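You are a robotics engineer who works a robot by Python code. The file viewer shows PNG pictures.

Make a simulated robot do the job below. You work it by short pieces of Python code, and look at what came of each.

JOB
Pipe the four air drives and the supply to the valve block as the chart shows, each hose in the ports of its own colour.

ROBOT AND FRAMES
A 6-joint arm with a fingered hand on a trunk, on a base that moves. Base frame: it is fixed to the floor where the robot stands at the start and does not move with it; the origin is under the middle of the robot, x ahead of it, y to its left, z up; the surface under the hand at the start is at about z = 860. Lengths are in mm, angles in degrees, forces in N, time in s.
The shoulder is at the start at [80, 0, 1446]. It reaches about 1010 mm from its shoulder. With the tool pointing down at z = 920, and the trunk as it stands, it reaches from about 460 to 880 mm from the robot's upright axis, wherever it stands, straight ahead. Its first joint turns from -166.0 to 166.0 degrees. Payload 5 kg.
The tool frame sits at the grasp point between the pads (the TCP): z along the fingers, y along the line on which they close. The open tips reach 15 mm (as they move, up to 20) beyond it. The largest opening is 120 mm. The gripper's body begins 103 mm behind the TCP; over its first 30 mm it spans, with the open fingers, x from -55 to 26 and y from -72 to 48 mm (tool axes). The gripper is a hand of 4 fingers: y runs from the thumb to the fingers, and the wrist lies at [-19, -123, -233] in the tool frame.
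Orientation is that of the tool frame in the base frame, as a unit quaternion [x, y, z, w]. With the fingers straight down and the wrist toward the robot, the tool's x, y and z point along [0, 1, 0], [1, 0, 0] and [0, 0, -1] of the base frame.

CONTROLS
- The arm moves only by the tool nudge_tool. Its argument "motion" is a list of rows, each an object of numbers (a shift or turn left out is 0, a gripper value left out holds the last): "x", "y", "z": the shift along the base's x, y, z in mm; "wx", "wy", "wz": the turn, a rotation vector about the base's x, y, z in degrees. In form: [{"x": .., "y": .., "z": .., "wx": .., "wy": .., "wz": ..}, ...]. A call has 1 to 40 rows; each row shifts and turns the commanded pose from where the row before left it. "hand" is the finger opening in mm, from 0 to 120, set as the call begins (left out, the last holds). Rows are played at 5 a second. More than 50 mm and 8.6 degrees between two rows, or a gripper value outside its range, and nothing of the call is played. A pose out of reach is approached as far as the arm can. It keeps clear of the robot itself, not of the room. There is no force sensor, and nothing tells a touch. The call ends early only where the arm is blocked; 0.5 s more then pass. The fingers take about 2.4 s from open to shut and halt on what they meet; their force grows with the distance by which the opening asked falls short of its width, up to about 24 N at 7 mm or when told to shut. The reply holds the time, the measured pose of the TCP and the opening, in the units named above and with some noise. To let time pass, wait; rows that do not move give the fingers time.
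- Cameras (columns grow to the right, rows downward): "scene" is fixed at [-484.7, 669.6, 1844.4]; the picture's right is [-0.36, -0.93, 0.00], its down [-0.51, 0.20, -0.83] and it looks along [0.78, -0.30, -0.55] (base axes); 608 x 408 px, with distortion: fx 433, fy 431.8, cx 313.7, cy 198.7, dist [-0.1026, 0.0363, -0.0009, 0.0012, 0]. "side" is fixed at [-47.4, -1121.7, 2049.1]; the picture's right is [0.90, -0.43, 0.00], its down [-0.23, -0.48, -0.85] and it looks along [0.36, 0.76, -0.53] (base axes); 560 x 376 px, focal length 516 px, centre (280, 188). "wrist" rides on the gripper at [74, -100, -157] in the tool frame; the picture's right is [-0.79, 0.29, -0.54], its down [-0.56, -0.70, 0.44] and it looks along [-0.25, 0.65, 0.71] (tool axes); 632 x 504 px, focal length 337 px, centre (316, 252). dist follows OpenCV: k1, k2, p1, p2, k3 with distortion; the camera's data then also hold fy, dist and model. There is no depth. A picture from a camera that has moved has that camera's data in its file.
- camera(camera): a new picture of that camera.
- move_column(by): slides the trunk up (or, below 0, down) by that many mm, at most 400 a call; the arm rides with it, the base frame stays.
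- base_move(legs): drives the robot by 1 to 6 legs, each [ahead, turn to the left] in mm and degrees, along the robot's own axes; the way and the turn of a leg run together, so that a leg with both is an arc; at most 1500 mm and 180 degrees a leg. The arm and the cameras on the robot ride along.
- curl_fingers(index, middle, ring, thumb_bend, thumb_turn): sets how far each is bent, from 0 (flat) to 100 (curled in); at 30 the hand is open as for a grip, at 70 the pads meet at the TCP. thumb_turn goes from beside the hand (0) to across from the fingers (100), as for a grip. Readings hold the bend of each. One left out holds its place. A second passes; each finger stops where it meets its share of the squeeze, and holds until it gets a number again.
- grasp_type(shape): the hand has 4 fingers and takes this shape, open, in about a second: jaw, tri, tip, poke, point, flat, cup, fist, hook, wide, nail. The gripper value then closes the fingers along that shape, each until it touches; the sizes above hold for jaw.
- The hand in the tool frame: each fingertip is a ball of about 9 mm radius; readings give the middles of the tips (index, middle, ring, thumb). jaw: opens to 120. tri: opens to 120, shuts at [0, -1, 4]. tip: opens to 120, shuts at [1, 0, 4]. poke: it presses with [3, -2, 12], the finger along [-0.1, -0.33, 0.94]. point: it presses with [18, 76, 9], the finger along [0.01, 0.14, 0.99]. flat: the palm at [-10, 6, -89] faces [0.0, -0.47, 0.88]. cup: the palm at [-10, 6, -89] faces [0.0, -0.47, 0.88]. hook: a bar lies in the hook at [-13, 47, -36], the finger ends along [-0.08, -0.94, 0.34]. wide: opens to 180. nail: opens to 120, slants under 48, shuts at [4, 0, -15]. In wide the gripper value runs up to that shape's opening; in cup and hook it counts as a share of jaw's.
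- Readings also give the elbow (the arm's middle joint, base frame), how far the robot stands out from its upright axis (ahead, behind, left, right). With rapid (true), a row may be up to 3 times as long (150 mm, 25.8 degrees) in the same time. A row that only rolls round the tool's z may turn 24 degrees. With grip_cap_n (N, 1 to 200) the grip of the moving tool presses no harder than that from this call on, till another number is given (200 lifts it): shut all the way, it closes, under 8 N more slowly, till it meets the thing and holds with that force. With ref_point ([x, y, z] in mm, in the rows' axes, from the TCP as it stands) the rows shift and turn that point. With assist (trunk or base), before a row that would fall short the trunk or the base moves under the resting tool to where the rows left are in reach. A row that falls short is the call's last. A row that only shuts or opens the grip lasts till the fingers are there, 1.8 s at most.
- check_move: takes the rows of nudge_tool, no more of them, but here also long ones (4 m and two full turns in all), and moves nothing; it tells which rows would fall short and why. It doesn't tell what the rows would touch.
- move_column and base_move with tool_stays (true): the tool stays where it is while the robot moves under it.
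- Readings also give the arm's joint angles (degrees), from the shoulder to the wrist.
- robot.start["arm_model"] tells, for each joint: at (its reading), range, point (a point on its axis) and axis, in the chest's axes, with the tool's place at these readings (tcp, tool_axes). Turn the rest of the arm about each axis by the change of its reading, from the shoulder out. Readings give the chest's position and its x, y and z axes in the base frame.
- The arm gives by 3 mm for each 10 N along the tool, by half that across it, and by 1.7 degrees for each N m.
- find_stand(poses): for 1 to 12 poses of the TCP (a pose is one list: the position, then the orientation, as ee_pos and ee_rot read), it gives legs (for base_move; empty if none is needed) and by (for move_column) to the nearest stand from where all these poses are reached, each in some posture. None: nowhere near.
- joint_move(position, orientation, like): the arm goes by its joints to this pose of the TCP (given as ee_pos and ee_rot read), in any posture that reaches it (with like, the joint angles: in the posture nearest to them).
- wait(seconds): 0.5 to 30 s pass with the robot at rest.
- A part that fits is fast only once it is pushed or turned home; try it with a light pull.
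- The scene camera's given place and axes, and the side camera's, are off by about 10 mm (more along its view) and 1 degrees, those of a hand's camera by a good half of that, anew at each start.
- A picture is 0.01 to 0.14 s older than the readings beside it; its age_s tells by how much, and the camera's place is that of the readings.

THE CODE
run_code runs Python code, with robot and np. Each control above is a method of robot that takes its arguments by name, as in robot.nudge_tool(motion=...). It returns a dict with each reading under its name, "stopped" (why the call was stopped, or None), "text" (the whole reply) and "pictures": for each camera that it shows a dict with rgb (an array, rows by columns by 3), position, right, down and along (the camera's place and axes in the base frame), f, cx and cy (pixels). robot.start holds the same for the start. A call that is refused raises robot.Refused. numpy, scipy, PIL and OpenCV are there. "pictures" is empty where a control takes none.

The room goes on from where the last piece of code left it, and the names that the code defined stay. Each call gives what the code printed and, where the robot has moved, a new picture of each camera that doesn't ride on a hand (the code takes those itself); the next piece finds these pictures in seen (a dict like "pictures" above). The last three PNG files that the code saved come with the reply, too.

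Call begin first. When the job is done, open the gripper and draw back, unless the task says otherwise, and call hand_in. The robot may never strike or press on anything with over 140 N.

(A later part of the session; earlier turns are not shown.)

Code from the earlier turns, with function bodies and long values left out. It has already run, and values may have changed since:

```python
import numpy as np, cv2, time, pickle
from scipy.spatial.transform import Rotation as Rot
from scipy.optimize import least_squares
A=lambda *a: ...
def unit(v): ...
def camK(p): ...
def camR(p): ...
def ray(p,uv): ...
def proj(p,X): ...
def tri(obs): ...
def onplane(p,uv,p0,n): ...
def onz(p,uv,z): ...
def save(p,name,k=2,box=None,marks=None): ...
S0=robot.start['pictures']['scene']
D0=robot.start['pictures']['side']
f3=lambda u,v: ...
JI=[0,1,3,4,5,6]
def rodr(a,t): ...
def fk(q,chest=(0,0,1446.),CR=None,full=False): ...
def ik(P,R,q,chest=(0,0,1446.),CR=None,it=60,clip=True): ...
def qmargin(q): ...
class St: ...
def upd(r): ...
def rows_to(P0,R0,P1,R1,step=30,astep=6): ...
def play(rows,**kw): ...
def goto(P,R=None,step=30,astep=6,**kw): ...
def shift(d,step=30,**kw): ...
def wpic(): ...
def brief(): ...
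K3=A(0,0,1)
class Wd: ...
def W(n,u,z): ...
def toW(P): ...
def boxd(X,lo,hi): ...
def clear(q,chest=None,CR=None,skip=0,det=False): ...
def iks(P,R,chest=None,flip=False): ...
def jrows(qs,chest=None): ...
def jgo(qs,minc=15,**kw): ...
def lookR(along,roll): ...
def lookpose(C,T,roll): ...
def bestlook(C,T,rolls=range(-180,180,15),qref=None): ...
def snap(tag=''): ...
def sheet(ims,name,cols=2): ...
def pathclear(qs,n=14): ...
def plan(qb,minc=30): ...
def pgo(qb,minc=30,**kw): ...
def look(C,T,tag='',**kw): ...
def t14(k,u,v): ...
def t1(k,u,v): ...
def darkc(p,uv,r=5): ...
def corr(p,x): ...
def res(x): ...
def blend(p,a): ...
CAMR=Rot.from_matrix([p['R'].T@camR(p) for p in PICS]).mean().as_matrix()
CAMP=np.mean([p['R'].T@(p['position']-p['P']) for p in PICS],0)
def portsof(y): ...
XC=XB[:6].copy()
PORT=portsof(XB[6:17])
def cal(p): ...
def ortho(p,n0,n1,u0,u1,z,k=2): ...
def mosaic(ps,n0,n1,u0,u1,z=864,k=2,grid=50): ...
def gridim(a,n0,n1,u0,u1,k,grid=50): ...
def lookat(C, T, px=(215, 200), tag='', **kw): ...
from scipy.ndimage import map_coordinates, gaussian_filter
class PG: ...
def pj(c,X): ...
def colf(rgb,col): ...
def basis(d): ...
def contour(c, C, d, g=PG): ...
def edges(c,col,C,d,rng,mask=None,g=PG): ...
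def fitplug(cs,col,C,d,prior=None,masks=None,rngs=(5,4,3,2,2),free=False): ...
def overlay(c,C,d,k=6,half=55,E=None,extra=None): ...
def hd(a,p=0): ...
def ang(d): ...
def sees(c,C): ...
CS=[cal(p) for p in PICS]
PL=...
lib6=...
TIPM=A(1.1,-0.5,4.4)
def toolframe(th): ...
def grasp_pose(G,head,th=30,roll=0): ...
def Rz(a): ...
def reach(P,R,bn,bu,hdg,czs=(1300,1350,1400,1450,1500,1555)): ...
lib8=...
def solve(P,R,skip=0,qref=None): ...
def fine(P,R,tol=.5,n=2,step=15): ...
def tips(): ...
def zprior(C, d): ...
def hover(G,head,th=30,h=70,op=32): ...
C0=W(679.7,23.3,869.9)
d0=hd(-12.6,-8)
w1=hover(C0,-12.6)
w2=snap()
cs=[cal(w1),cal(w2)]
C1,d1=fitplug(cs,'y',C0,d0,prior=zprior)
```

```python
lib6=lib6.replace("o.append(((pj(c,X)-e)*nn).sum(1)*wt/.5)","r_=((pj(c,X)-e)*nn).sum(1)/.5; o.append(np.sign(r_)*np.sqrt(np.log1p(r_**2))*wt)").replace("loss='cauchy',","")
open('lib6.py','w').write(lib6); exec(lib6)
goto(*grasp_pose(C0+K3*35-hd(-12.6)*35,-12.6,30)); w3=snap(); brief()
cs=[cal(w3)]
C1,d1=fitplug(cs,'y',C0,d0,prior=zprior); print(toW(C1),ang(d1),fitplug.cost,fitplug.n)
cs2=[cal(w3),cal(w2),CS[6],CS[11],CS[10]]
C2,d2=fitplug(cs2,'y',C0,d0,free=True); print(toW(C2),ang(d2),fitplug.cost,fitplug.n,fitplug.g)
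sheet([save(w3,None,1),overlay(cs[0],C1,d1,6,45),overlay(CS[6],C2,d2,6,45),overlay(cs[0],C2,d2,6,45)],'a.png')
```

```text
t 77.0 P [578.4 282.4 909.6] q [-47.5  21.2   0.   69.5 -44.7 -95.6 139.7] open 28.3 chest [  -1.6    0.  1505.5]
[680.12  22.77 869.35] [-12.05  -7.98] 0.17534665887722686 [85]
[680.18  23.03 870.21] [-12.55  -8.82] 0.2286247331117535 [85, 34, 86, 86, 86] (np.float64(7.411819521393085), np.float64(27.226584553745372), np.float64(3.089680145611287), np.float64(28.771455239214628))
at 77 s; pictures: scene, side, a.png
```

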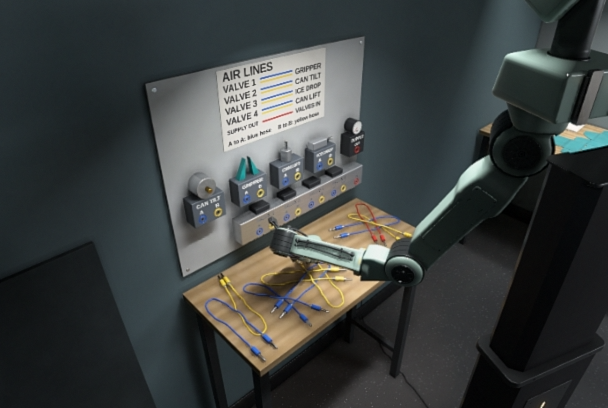

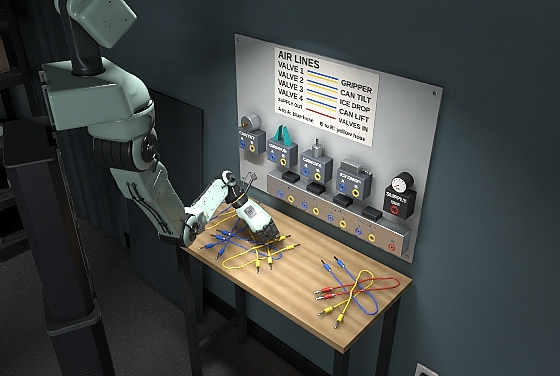

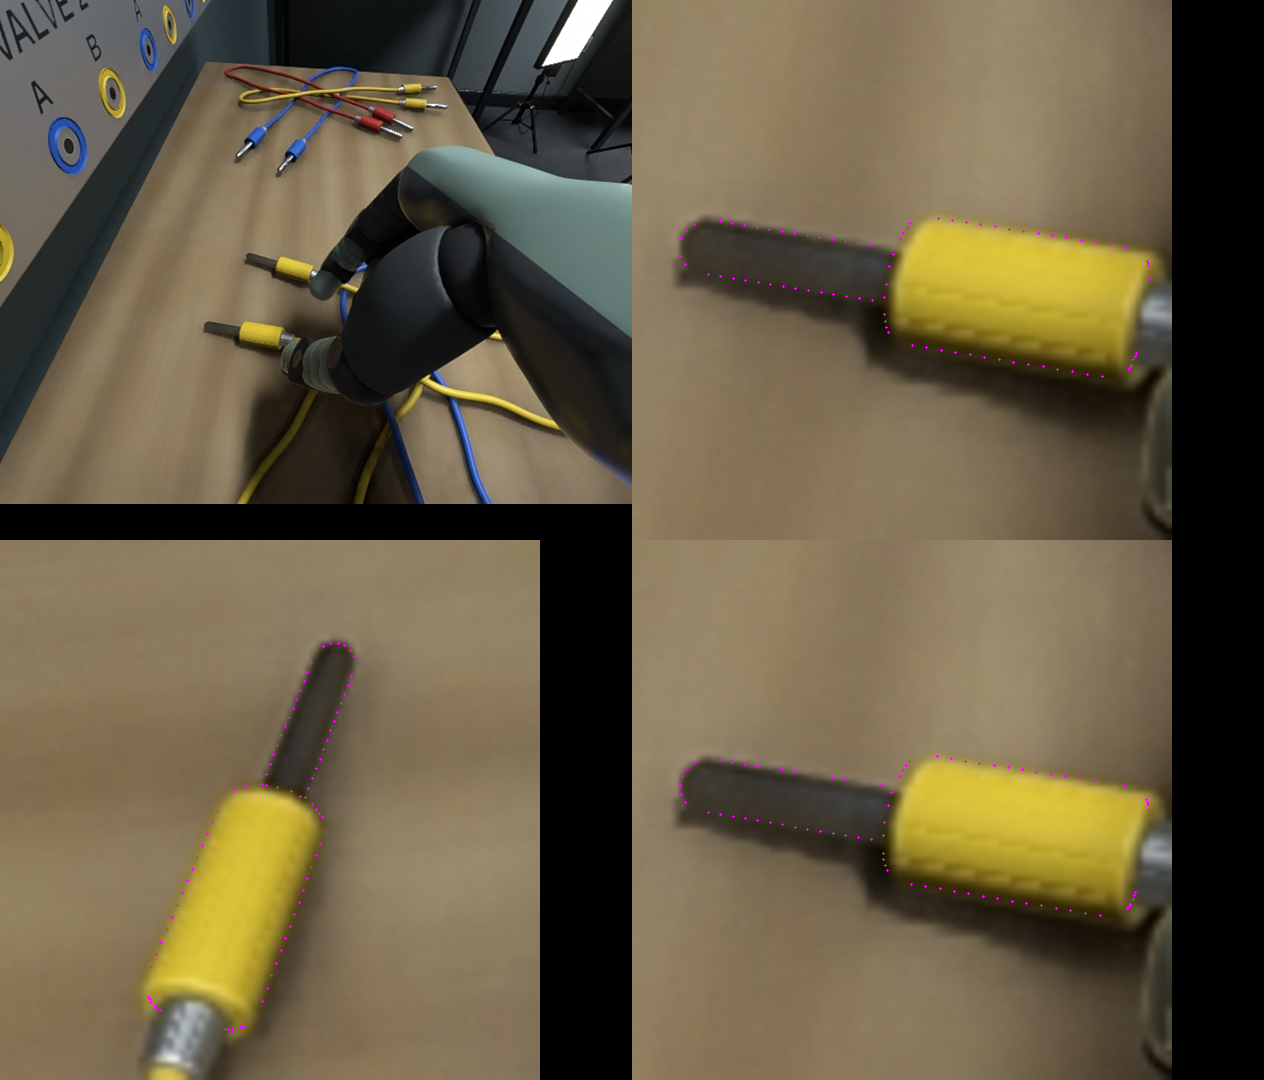

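```python
G=C2-d2*1.5; head=ang(d2)[0]; print(toW(G))
goto(*grasp_pose(G+K3*25,head,30))
for h in (12,6,3,0.5):
    goto(*grasp_pose(G+K3*h,head,30),step=8); print(h,toW(St.P+St.R@TIPM),tips().ravel(),St.r['bend'])
w=snap()
r=play([{}],hand=0); r=upd(robot.wait(seconds=1)); print(St.r['opening'],toW(St.P+St.R@TIPM),tips().ravel(),St.r['bend'])
w2=snap()
sheet([save(w,None,4,(220,230,400,400)),save(w2,None,4,(220,230,400,400))],'a.png')
```

```text
[678.73  23.36 870.44]
12 [679.46  23.8  882.06] [  0.9  25.1   4.6 -11.   -4.1 -55.5 -32.3  -7.7 -64.9   0.  -26.2   3.9] [58.0, 93.0, 95.0, 61.0, 100.0]
6 [679.24  23.54 875.46] [  0.9  25.1   4.6 -11.   -4.1 -55.5 -32.3  -7.7 -64.9   0.  -26.2   3.9] [58.0, 93.0, 95.0, 61.0, 100.0]
3 [677.79  22.42 872.66] [  0.9  25.1   4.6 -11.   -4.1 -55.5 -32.3  -7.7 -64.9   0.  -26.2   3.9] [58.0, 93.0, 95.0, 61.0, 100.0]
0.5 [678.39  23.6  871.95] [  0.9  25.1   4.6 -11.   -4.1 -55.5 -32.3  -7.7 -64.9   0.  -26.2   3.9] [58.0, 93.0, 95.0, 61.0, 100.0]
7.7 [678.64  23.93 871.65] [  5.2  12.5   4.5 -11.   -3.2 -69.7 -33.2  -6.1 -76.6  -1.9 -13.    3.4] [68.0, 100.0, 100.0, 68.0, 100.0]
at 84 s; pictures: scene, side, a.png
```

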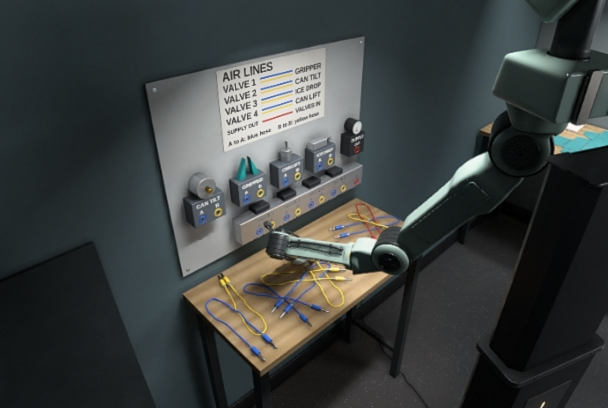

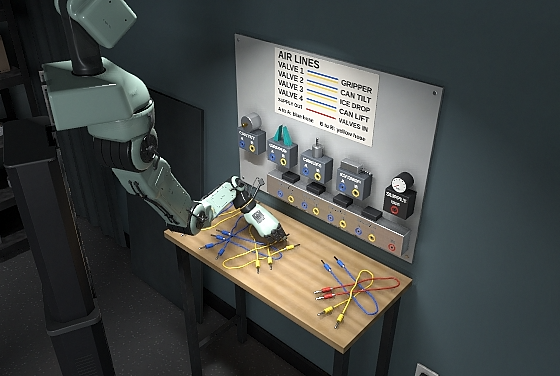

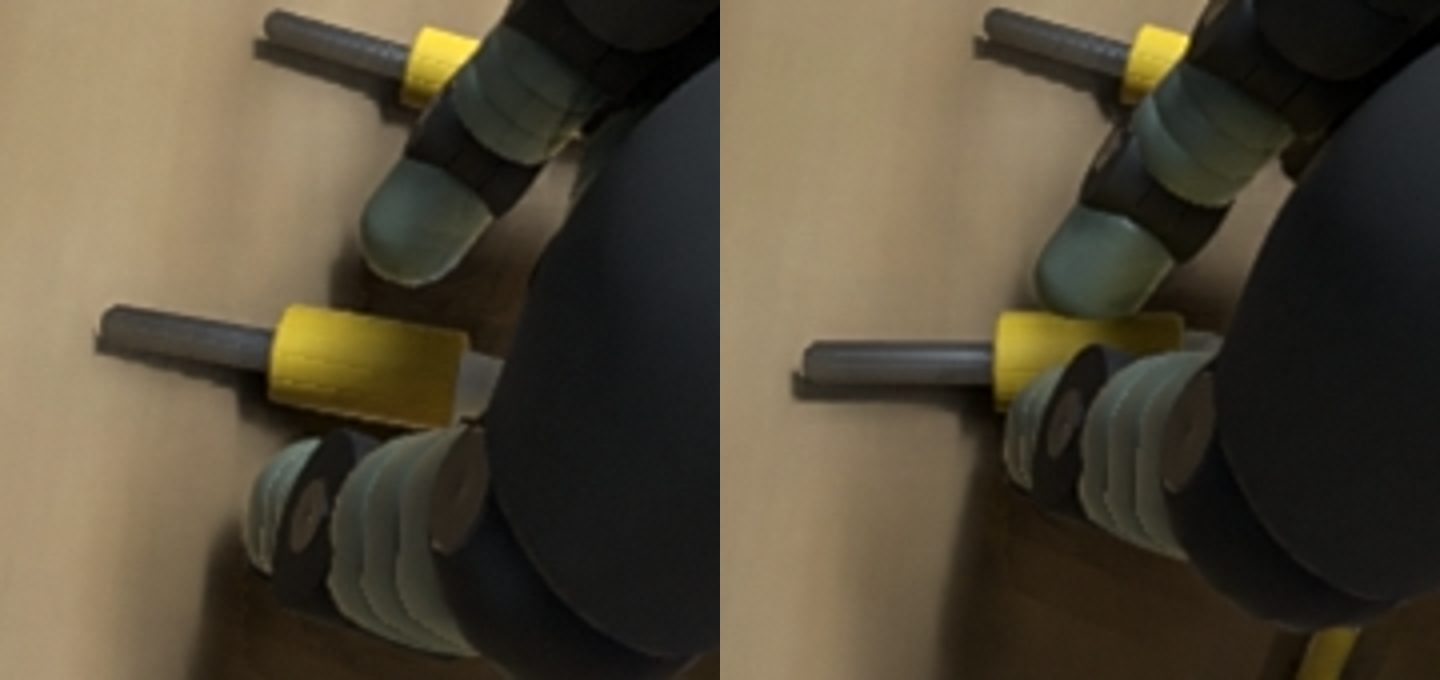

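```python
lib9=r'''
GMASK=np.zeros((504,632),np.uint8)
cv2.fillPoly(GMASK,[np.array([(632,172),(560,170),(455,140),(410,142),(385,170),(330,235),(297,290),(298,305),(308,312),(320,311),(335,298),(342,300),(340,317),(322,316),(316,313),(308,315),(296,321),(288,335),(288,355),(320,375),(360,398),(400,392),(490,340),(520,395),(632,490)],np.int32)],1)
def toolcam(p):
    q=dict(p); q['position']=CAMP.copy(); q['right'],q['down'],q['along']=CAMR.T; q.pop('_col',None)
    return corr(q,XC)
def pinch():
    t=tips(); return (t[0]+t[3])/2,unit(t[0]-t[3])
'''
open('lib9.py','w').write(lib9); exec(lib9)
shift([0,0,40],step=10); w3=snap(); print(St.r['opening'],tips().ravel())
m,yl=pinch(); print(m,yl)
d_init=unit(np.cross(yl,np.cross(A(np.cos(.68),0,np.sin(.68)),yl)))
ims=[]
for w_ in (w2,w3):
  for pr in (lambda C,d:A([(C-m)@yl/.7]), lambda C,d:A([(C-m)@yl/.7,np.degrees(d@yl)/1.])):
    tc=toolcam(w_)
    Ct,dt=fitplug([tc],'y',m+d_init*1.5,d_init,prior=pr,masks=[GMASK],rngs=(9,7,5,3,2,2))
    print(Ct,dt,'yaw off',np.degrees(dt@yl),'th',np.degrees(np.arctan2(dt[2],dt[0])),fitplug.cost,fitplug.n,'tip world',toW(w_['P']+w_['R']@(Ct+dt*39.5)),toW(w_['P']+w_['R']@Ct))
    ims.append(overlay(tc,Ct,dt,6,55,extra=tips()[[0,3]]))
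sheet(ims,'a.png')
```

```text
8.3 [  5.2  12.5   4.5 -11.   -3.2 -69.7 -32.9  -4.4 -76.9   3.3 -12.6   3.5]
[ 4.25 -0.05  4.  ] [0.08 1.   0.04]
[ 6.71  0.3  -3.42] [ 0.82 -0.33  0.47] yaw off -14.270415660522136 th 30.02789656957394 0.1321111236017958 [24] tip world [718.76  24.14 881.35] [679.29  22.52 881.01]
[ 6.12  0.09 -4.4 ] [ 0.62 -0.09  0.78] yaw off -0.6399555279074945 th 51.19577754969909 0.23731237205500008 [22] tip world [714.63  16.03 867.45] [678.4   22.99 881.57]
[1.99 0.01 7.68] [ 0.86 -0.1   0.51] yaw off -0.8892512331109266 th 30.582047500663702 0.1231602093546597 [56] tip world [718.29  13.19 909.47] [679.54  20.85 909.75]
[ 2.06 -0.14  7.46] [ 0.85 -0.1   0.51] yaw off -0.6357979977995741 th 30.920499944532796 0.12683381109160333 [56] tip world [718.26  13.18 909.46] [679.54  21.   909.98]
at 85 s; pictures: scene, side, a.png
```

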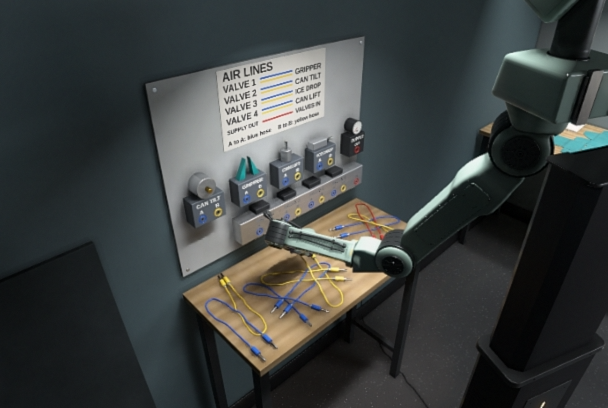

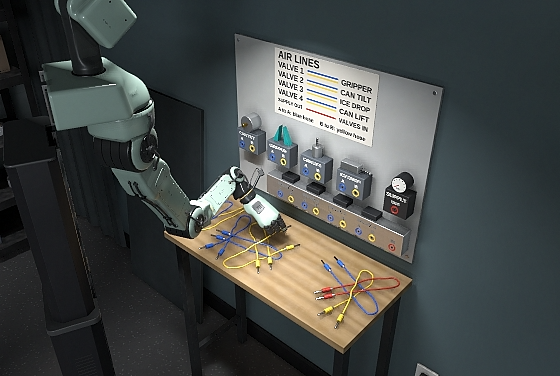

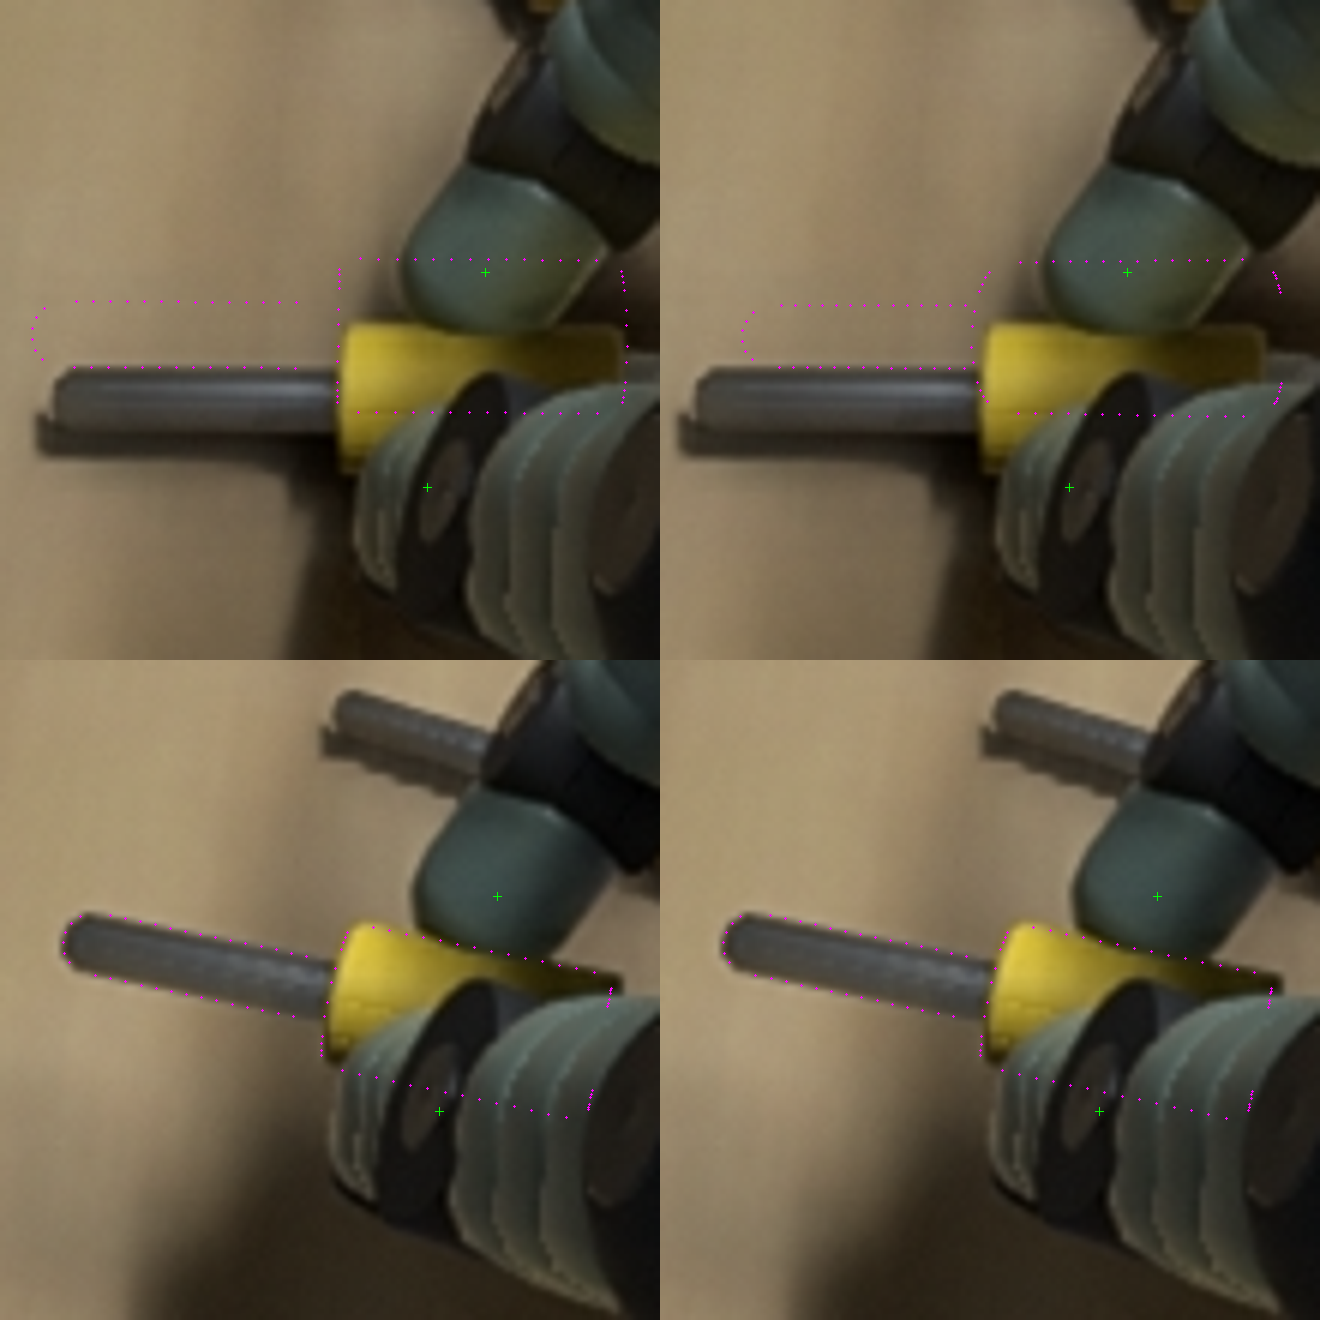

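```python
sc_obs=dict(tiltA=(608,657),tiltB=(655,636),gripA=(740,596),gripB=(782,578),liftA=(856,543),liftB=(893,528),iceA=(959,496),iceB=(991,484),v1A=(779,693),v1B=(817,675),v2A=(860,652),v2B=(894,635),v3A=(934,613),v3B=(965,597),v4A=(1001,578),v4B=(1030,564),IN=(1069,543))
sd_obs=dict(tiltA=(727,431),tiltB=(757,444),gripA=(817,469),liftA=(918,513),liftB=(953,528),iceA=(1028,560),iceB=(1067,577),v2A=(913,615),v2B=(948,632),v3A=(991,653),v3B=(1029,671),v4A=(1076,693),v4B=(1115,712),IN=(1176,742),OUT=(1184,629))
TC=[W(419,392,860),W(814,393,860),W(419,-449,860),W(813,-450,860)]
def calfix(p,obs,cor):
    X=np.array([PORT[k] for k in obs]+TC); U=np.array([f3(*v) for v in list(obs.values())+cor])
    so=least_squares(lambda x:np.r_[(proj(corr(p,x),X)-U).ravel()/.4,x[:3]/15,x[3:]/1.5],np.zeros(6),loss='soft_l1')
    print(so.x,np.abs(proj(corr(p,so.x),X)-U).mean()); return so.x
XS=calfix(S0,sc_obs,[(783,1118),(549,881),(1305,716),(1071,594)]); XD=calfix(D0,sd_obs,[(492,694),(712,574),(1030,1046),(1237,838)])
def fixcam(n):
    p=robot.camera(camera=n)['pictures'][n]; return corr(p,XS if n=='scene' else XD)
def fixview(X,half=45,k=7,marks=None):
    o=[]
    for n in('scene','side'):
        c=fixcam(n); u=proj(c,X); o.append(save(c,None,k,(u[0]-half,u[1]-half,u[0]+half,u[1]+half),marks=None if marks is None else proj(c,marks)))
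    return o
M=np.array([St.P+St.R@v for v in (CAMP,Ct,Ct+dt*42)])
sheet(fixview(St.P+K3*90,60,7,M),'a.png')
```

```text
[ 0.2  -5.73  6.79  1.4   0.44 -0.69] 0.2327522888006555
[-5.17  3.98 17.53  0.75 -0.17 -0.49] 0.23253544176227225
at 85 s; pictures: a.png
```

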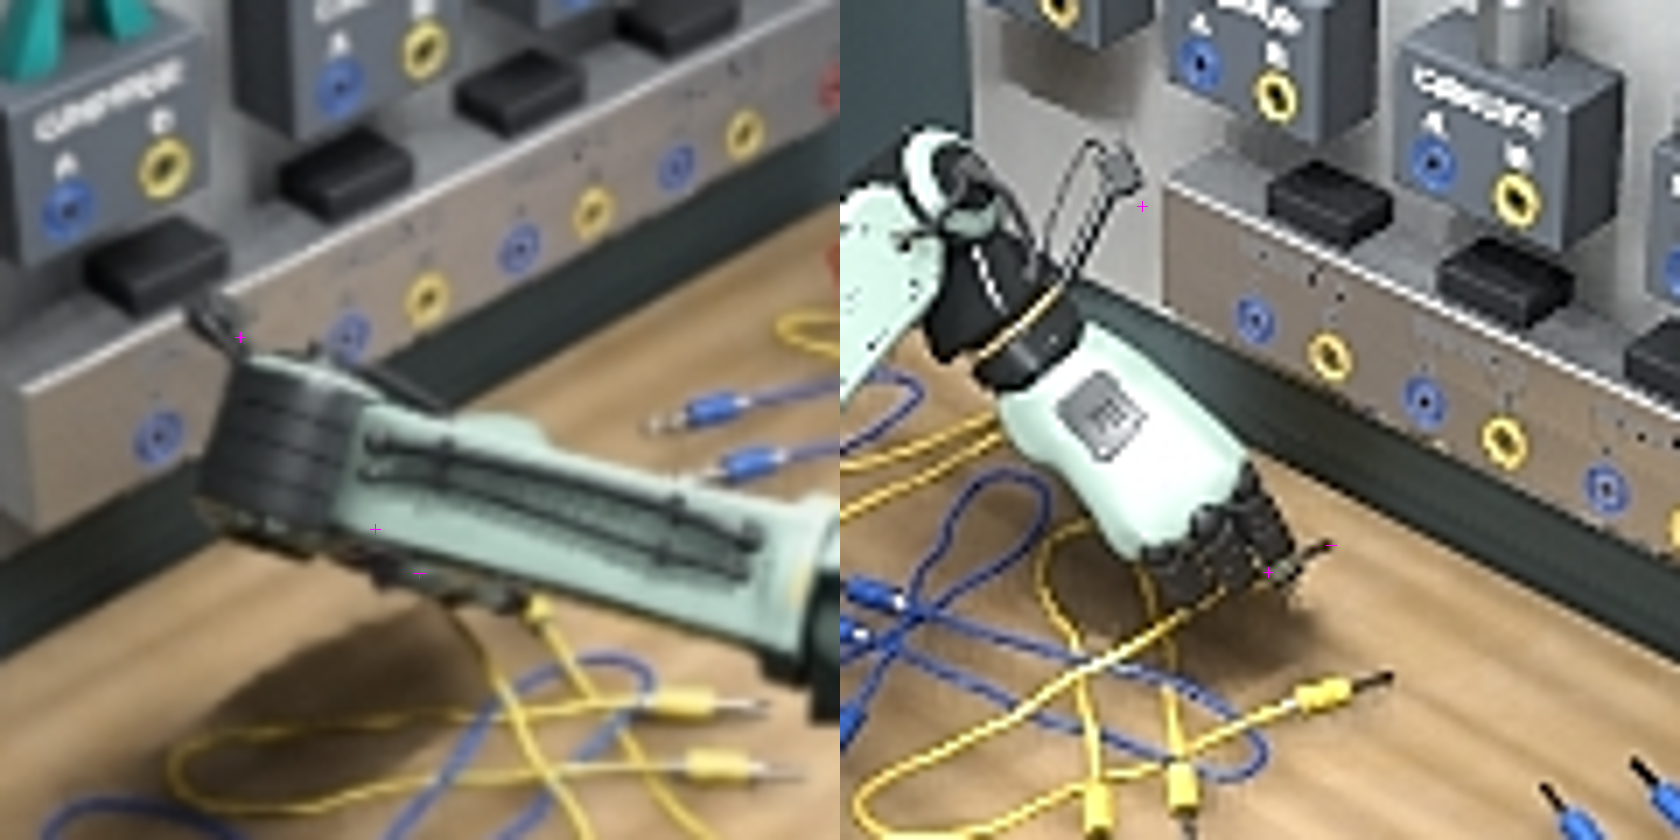

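```python
lib10=r'''
TIPL=PG.L/2+PG.S
def ins_R(dt,roll=0):
    y=unit(A(0,1,0)-dt*dt[1]); Tf=np.array([dt,y,np.cross(dt,y)]).T
    return rodr(Wd.n,np.radians(roll))@np.array([Wd.n,-Wd.u,-K3]).T@Tf.T
def ins_pose(port,gap,Ct,dt,roll=0,off=(0,0)):
    R=ins_R(dt,roll); return PORT[port]-Wd.n*gap+W(0,*off)-R@(Ct+dt*TIPL),R
def inhand(w,col,Ct,dt,rngs=(4,3,2,2),mask=None):
    m,yl=pinch(); tc=toolcam(w)
    return fitplug([tc],col,Ct,dt,prior=lambda C,d:A([(C-m)@yl/.5,np.degrees(d@yl)/2.]),masks=[GMASK if mask is None else mask],rngs=rngs)
'''
open('lib10.py','w').write(lib10); exec(lib10)
P,R=ins_pose('v1B',40,Ct,dt); print(solve(P,R))
goto(P,R,step=20); goto(*ins_pose('v1B',12,Ct,dt),step=12); w=snap(); brief(); print(tips().ravel())
Ct,dt=inhand(w,'y',Ct,dt); print(Ct,dt,fitplug.cost)
c=cal(w); Cw=w['P']+w['R']@Ct; dw=w['R']@dt; print('tip rel port',toW(Cw+dw*TIPL-PORT['v1B']),ang(dw))
sheet([save(w,None,1),overlay(c,Cw,dw,5,65,extra=[PORT['v1B'],PORT['v1A'],PORT['v2A']])]+fixview(PORT['v1B'],40,8,[Cw,Cw+dw*TIPL]),'a.png')
```

```text
[-47.99  22.37   0.    81.11 -46.96 -96.27 122.24]
t 88.3 P [625.9 328.9 994.7] q [-46.9  25.9   0.   75.3 -46.6 -94.  123.1] open 8.3 chest [  -1.4    0.2 1505.5]
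[  5.2  12.5   4.5 -11.   -3.2 -69.7 -32.9  -4.4 -76.9   4.3 -13.1   2.8]
[ 2.27 -0.34  7.36] [ 0.88 -0.07  0.48] 0.08967584897374897
tip rel port [-12.65  -1.61   1.16] [-1.72  2.44]
at 88 s; pictures: scene, side, a.png
```

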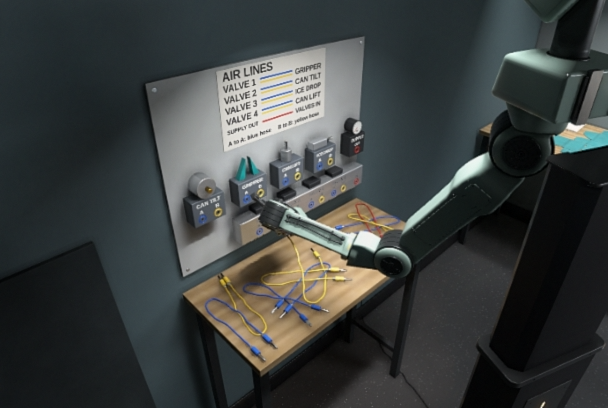

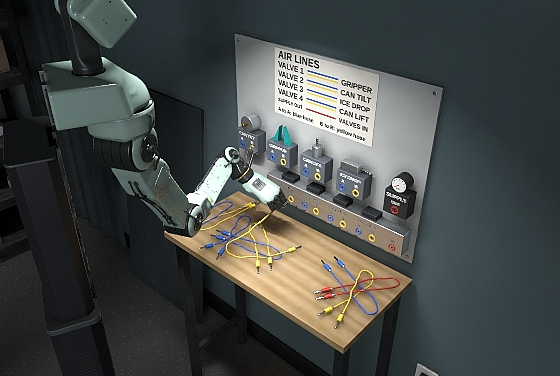

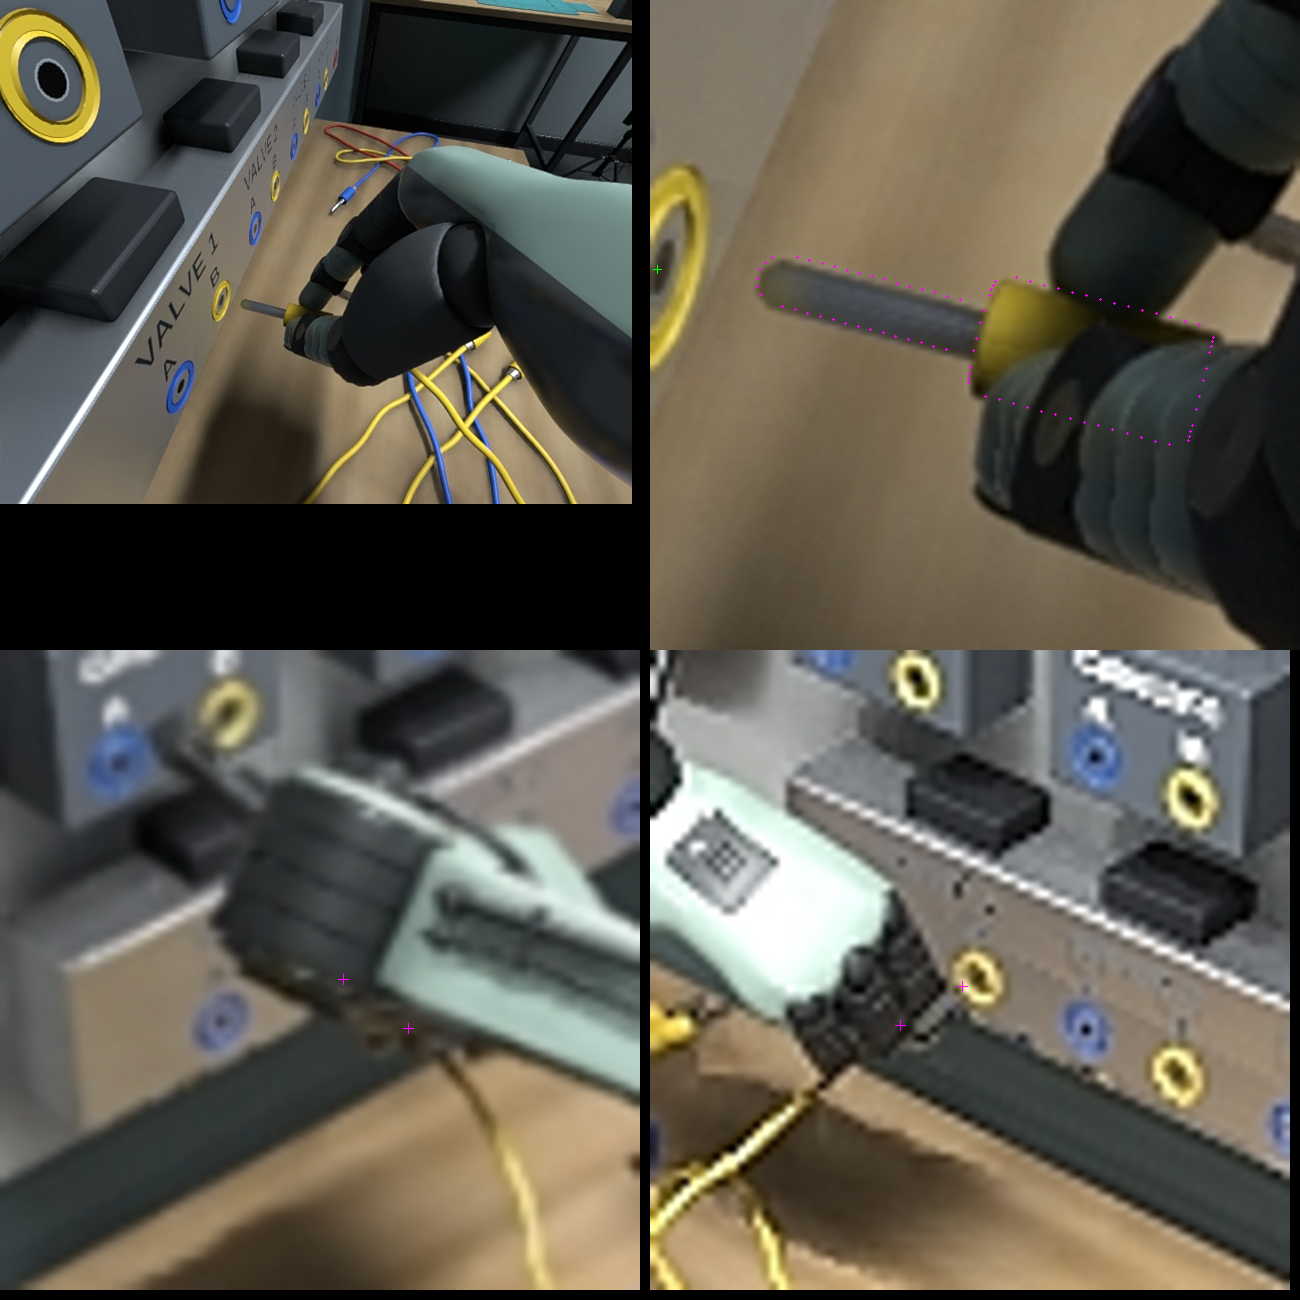

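```python
for i in range(3):
    upd(robot.wait(seconds=2)); w=snap(); Ct,dt=inhand(w,'y',Ct,dt); print(tips()[[0,3]].ravel(),Ct,dt*40,pj(toolcam(w),[Ct,Ct+dt*TIPL]).ravel())
c=fixcam('side'); acc=np.mean([robot.camera(camera='side')['pictures']['side']['rgb'].astype(float) for _ in range(4)],0); c['rgb']=acc.astype(np.uint8)
Cw=w['P']+w['R']@Ct; dw=w['R']@dt
u=proj(c,PORT['v1B']); box=(u[0]-28,u[1]-15,u[0]+18,u[1]+25)
c2=dict(c); c2['rgb']=(255*(acc/255)**.6).astype(np.uint8)
sheet([save(c2,None,16,box),save(c2,None,16,box,marks=proj(c,[PORT['v1B'],PORT['v2A'],Cw,Cw+dw*14,Cw+dw*TIPL,w['P']+w['R']@tips()[0]]))],'a.png')
```

```text
[  5.2  12.5   4.5   4.3 -13.1   2.8] [ 2.22 -0.35  7.34] [35.12 -2.8  18.94] [307.4  319.87 240.5  302.67]
[  5.2  12.5   4.5   4.3 -12.4   3.5] [1.77 0.05 7.99] [35.02 -3.33 19.05] [307.64 320.   240.69 303.75]
[  5.2  12.5   4.5   4.3 -12.4   3.5] [1.79 0.04 7.96] [35.   -3.31 19.09] [307.63 319.99 240.69 303.76]
at 96 s; pictures: scene, side, a.png
```

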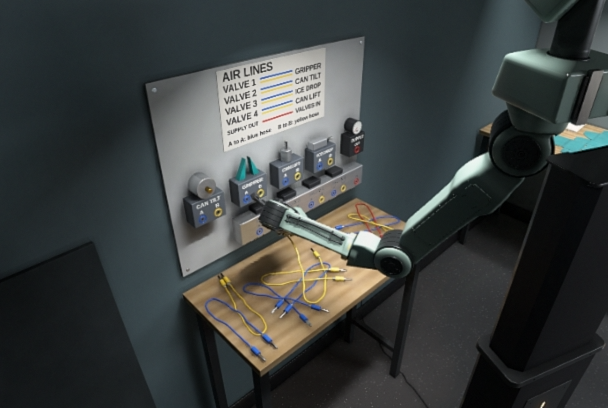

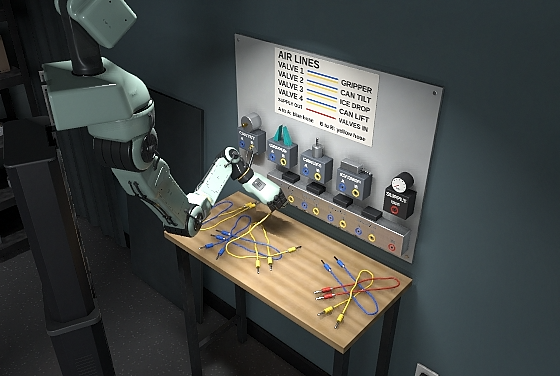

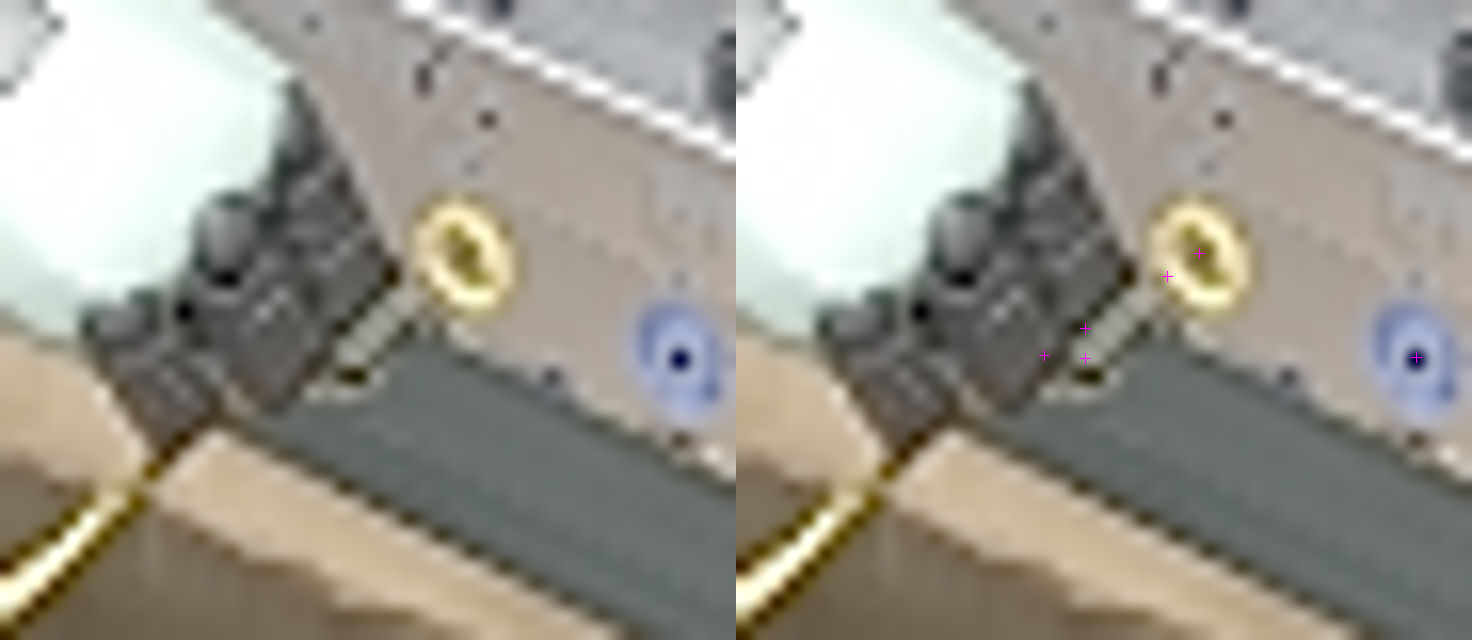

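```python
lib11=r'''
def ringfit(c,port,col,rng=3,hide=None):
    # shift of the port, across the line of sight, from the ring's edges
    X=PORT[port].copy(); cf=gaussian_filter(colf(c['rgb'],col),.5)
    v=unit(X-c['position']); a,b=basis(v)
    th=np.linspace(0,2*np.pi,48,endpoint=False); dirs=np.cos(th)[:,None]*Wd.u+np.sin(th)[:,None]*K3
    tot=np.zeros(2)
    for it in range(4):
        P=X-Wd.n*RING.h+dirs*RING.r; uv=pj(c,P)
        tg=np.roll(uv,-1,0)-np.roll(uv,1,0); nn=np.c_[tg[:,1],-tg[:,0]]; nn/=np.linalg.norm(nn,axis=1)[:,None]
        ts=np.arange(-rng-1,rng+1.01,.25); pts=uv[:,None]+nn[:,None]*ts[None,:,None]
        G=map_coordinates(cf,[pts[...,1],pts[...,0]],order=1,mode='nearest'); pk=G.max(1); G=np.clip(G-(.55*pk+.45*G.min(1))[:,None],0,None)
        off=(G*ts).sum(1)/(G.sum(1)+1e-9); wt=(pk>.6*np.percentile(pk,80))*1.
        if hide is not None: wt*=~hide(uv)
        J=np.stack([((pj(c,P+e*.1)-uv)*nn).sum(1)*10 for e in(a,b)],1)
        wt=wt/np.sqrt(1+(off/1.)**2) if it else wt
        x=np.linalg.lstsq(np.vstack([J*wt[:,None],np.eye(2)*.1]),np.r_[off*wt,0,0],rcond=None)[0]; X=X+a*x[0]+b*x[1]
    return X
class RING: r=10.6; h=1.0
'''
open('lib11.py','w').write(lib11); exec(lib11)
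c=cal(w)
u0=pj(c,PORT['v1B'])[0]; print(u0,darkc(c,u0,4)); X=ringfit(c,'v1B','y'); print(pj(c,X),toW(X-PORT['v1B']))
c8=CS[8]; u=pj(c8,PORT['tiltB'])[0]
# ring radii
th=np.linspace(0,2*np.pi,60); 
im=save(c8,None,12,(u[0]-30,u[1]-30,u[0]+30,u[1]+30),marks=np.vstack([pj(c8,PORT['tiltB']+r_*(np.cos(th[::6])[:,None]*Wd.u+np.sin(th[::6])[:,None]*K3)) for r_ in (3.5,8.5,13)]))
im2=save(c,None,12,(u0[0]-30,u0[1]-30,u0[0]+30,u0[1]+30),marks=pj(c,np.vstack([X,X-Wd.n*RING.h+RING.r*(np.cos(th[::4])[:,None]*Wd.u+np.sin(th[::4])[:,None]*K3)])))
sheet([im,im2],'a.png')
```

```text
[219.84 300.51] [220.6  300.78]
[[219.35 299.56]] [ 0.41 -0.36  0.38]
at 96 s; pictures: a.png
```

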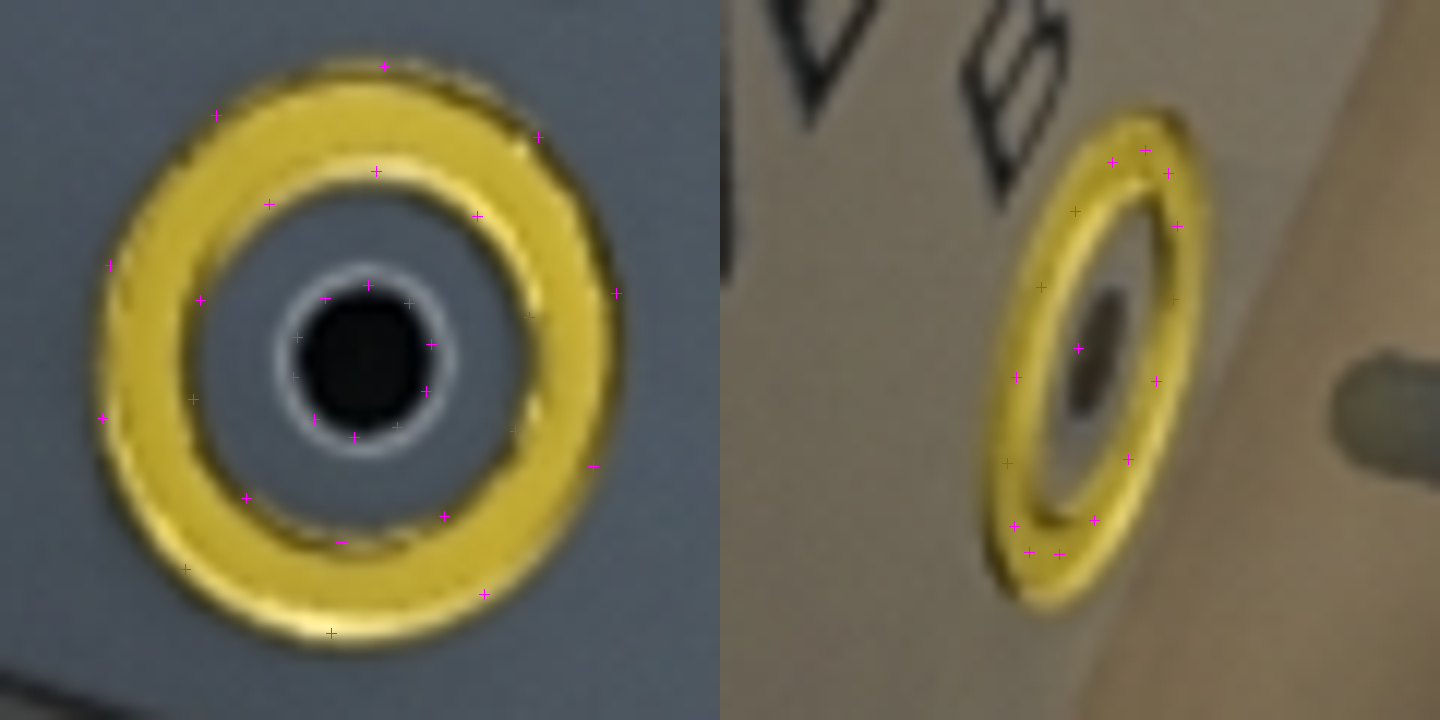

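```python
RING.h=.2; RING.r=10.8
lib12=r'''
def turn(dp,dR=None,about=None,step=10):
    # relative move: shift dp of the point 'about' (world) and rotation dR
    dR=np.eye(3) if dR is None else dR; about=St.P if about is None else about
    dP=np.array(dp,float)+(dR-np.eye(3))@(St.P-about)
    return play(rows_to(np.zeros(3),np.eye(3),dP,dR,step,3))
class H: pass
def measure(port,fit=True):
    w=snap(); c=cal(w); H.w=w; H.c=c
    if fit: H.C,H.d=inhand(w,H.col,H.C,H.d)
    tc=toolcam(w); Rw=camR(c)@camR(tc).T; Pw=c['position']-Rw@tc['position']
    H.Cw=Pw+Rw@H.C; H.dw=Rw@H.d; H.Tw=H.Cw+H.dw*TIPL; H.Rw=Rw; H.Pw=Pw
    a,b=pj(c,[H.Cw-H.dw*30,H.Tw])
    def hide(uv):
        t=np.clip((uv-a)@(b-a)/((b-a)@(b-a)),0,1); return np.linalg.norm(uv-a-t[:,None]*(b-a),axis=1)<8
    H.X=ringfit(c,port,H.col,hide=hide); H.e=toW(H.Tw-H.X)
    return H.e
def align(port,gap,rot=True):
    dR=Rot.align_vectors([Wd.n],[H.dw])[0].as_matrix() if rot else None
    turn(H.X-Wd.n*gap-H.Tw,dR,H.Tw)
def rep(): print('e',H.e,'ang',ang(H.dw),'px',pj(toolcam(H.w),[H.C,H.C+H.d*TIPL]).ravel(),'tips',tips()[[0,3]].ravel(),'cost %.2f'%fitplug.cost,fitplug.n)
def pv(k=5,half=45):
    u=pj(H.c,H.Cw+H.dw*25)[0]; return save(H.c,None,k,(u[0]-half*1.3,u[1]-half*.8,u[0]+half*1.3,u[1]+half*.8),marks=pj(H.c,[H.X,H.Tw,H.Cw+H.dw*PG.L/2]))
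'''
open('lib12.py','w').write(lib12); exec(lib12)
H.C,H.d,H.col=Ct,dt,'y'
measure('v1B'); rep(); align('v1B',5); measure('v1B'); rep(); ims=[pv()]
align('v1B',2,False); measure('v1B'); rep(); ims.append(pv())
for i in range(4):
    turn(Wd.n*2); measure('v1B',fit=False); rep(); ims.append(pv())
sheet(ims,'a.png',3)
```

```text
e [-12.89  -0.27  -0.11] ang [-0.76  2.35] px [307.65 320.03 240.7  303.75] tips [  5.2  12.5   4.5   4.3 -12.4   3.5] cost 0.11 [51]
e [-4.27  1.61  1.98] ang [0.63 1.84] px [308.03 320.25 240.79 303.64] tips [  5.2  12.5   4.5   4.3 -12.4   3.5] cost 0.10 [52]
e [-2.03 -0.87 -1.04] ang [0.14 1.07] px [308.14 320.29 241.16 303.73] tips [  5.2  12.5   4.5   4.3 -12.4   3.5] cost 0.11 [52]
e [0.01 0.05 0.19] ang [0.27 1.14] px [308.14 320.29 241.16 303.73] tips [  5.2  12.5   4.5   2.5 -12.6   4. ] cost 0.11 [52]
e [ 1.23 -0.15 -0.09] ang [0.31 1.1 ] px [308.14 320.29 241.16 303.73] tips [  5.2  12.5   4.5   2.5 -12.6   4. ] cost 0.11 [52]
e [ 4.03  0.18 -0.39] ang [0.26 1.12] px [308.14 320.29 241.16 303.73] tips [  5.2  12.5   4.5   2.5 -12.6   4. ] cost 0.11 [52]
e [ 6.02 -0.49 -0.69] ang [0.25 1.19] px [308.14 320.29 241.16 303.73] tips [  5.2  12.5   4.5   2.5 -12.6   4. ] cost 0.11 [52]
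at 103 s; pictures: scene, side, a.png
```

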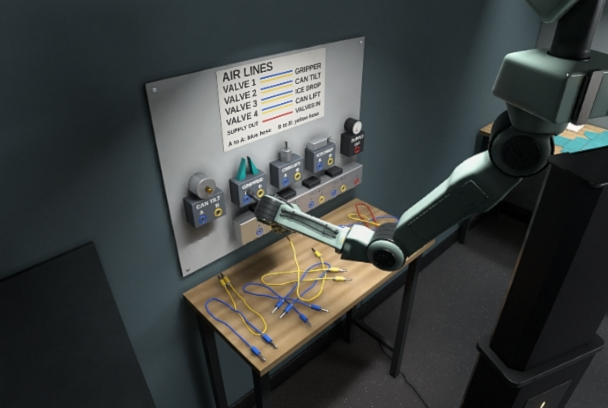

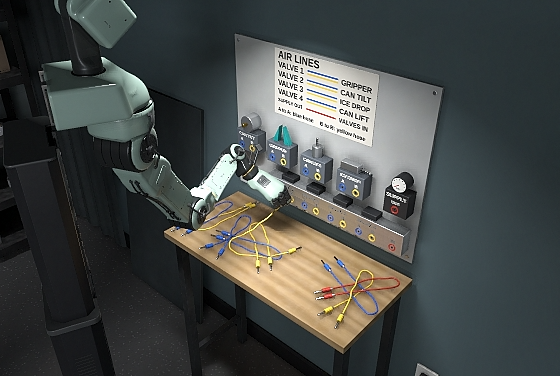

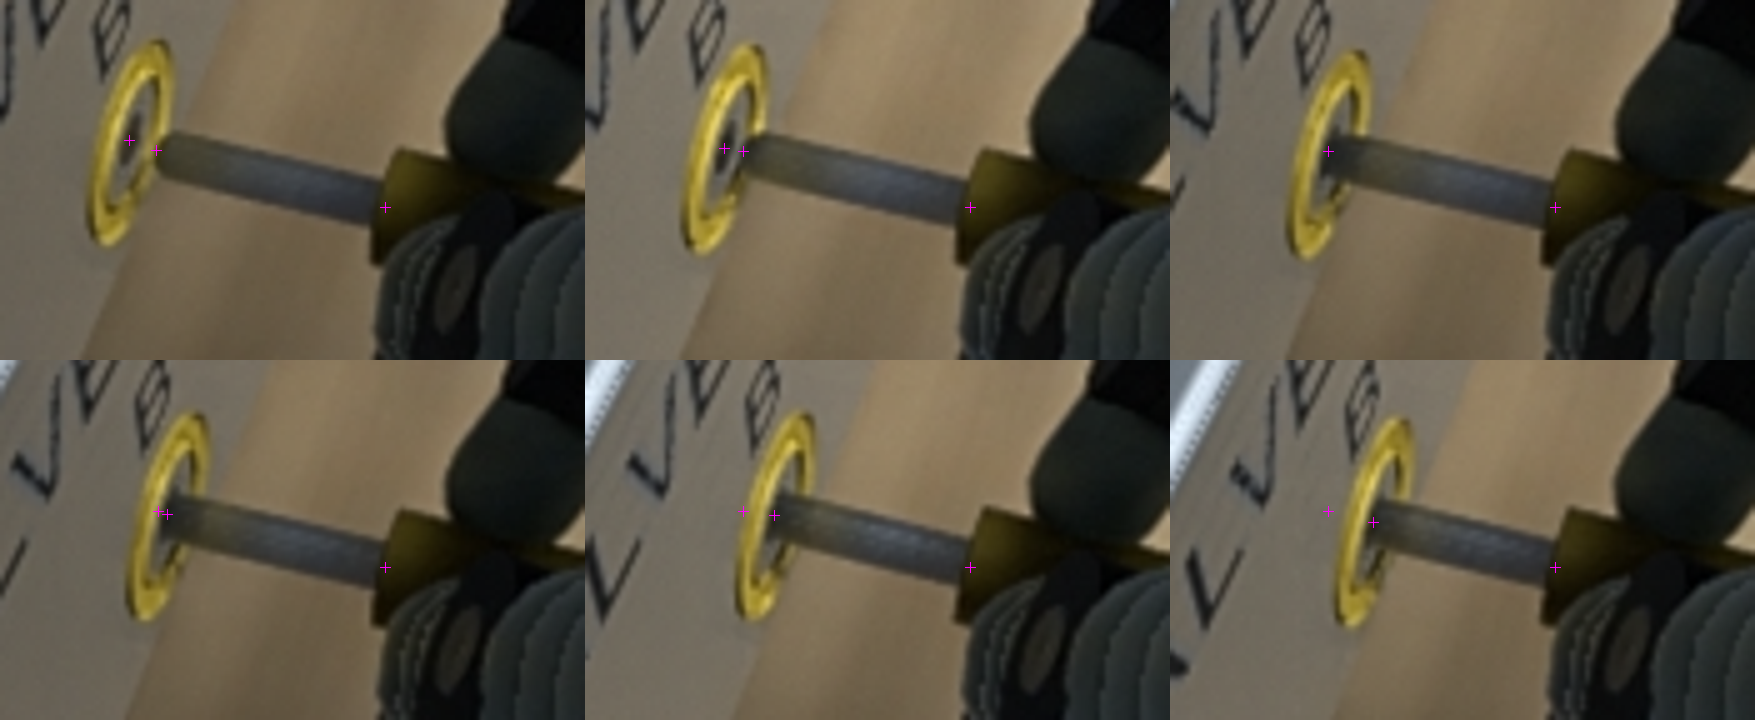

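```python
ims=[]
for s in (5,5,4,3,3,2):
    turn(Wd.n*s); measure('v1B',fit=False); print(H.e,tips()[[0,3]].ravel(),toW(St.P)); ims.append(pv())
sheet(ims,'a.png',3); save(H.c,'b.png',1)
```

```text
[ 9.83 -0.63  0.25] [  5.2  12.5   4.5   3.2 -12.8   2.3] [727.26  54.35 996.  ]
[15.63  0.52  0.51] [  3.   11.2   4.1   2.2 -13.    2.2] [734.23  54.84 996.9 ]
[17.27 -1.18  0.53] [  3.   11.2   4.1   2.2 -13.    2.2] [735.33  54.37 995.6 ]
[19.05 -0.68  1.1 ] [  3.   11.2   4.1   1.6 -12.6   3.5] [737.56  54.49 997.2 ]
[21.01  0.31  1.14] [  1.9  11.8   5.5   1.6 -12.6   3.5] [738.68  54.56 997.4 ]
[22.2  -1.34  1.74] [  1.9  11.8   5.5   1.6 -12.6   3.5] [740.49  53.45 997.3 ]
at 109 s; pictures: scene, side, a.png, b.png
```

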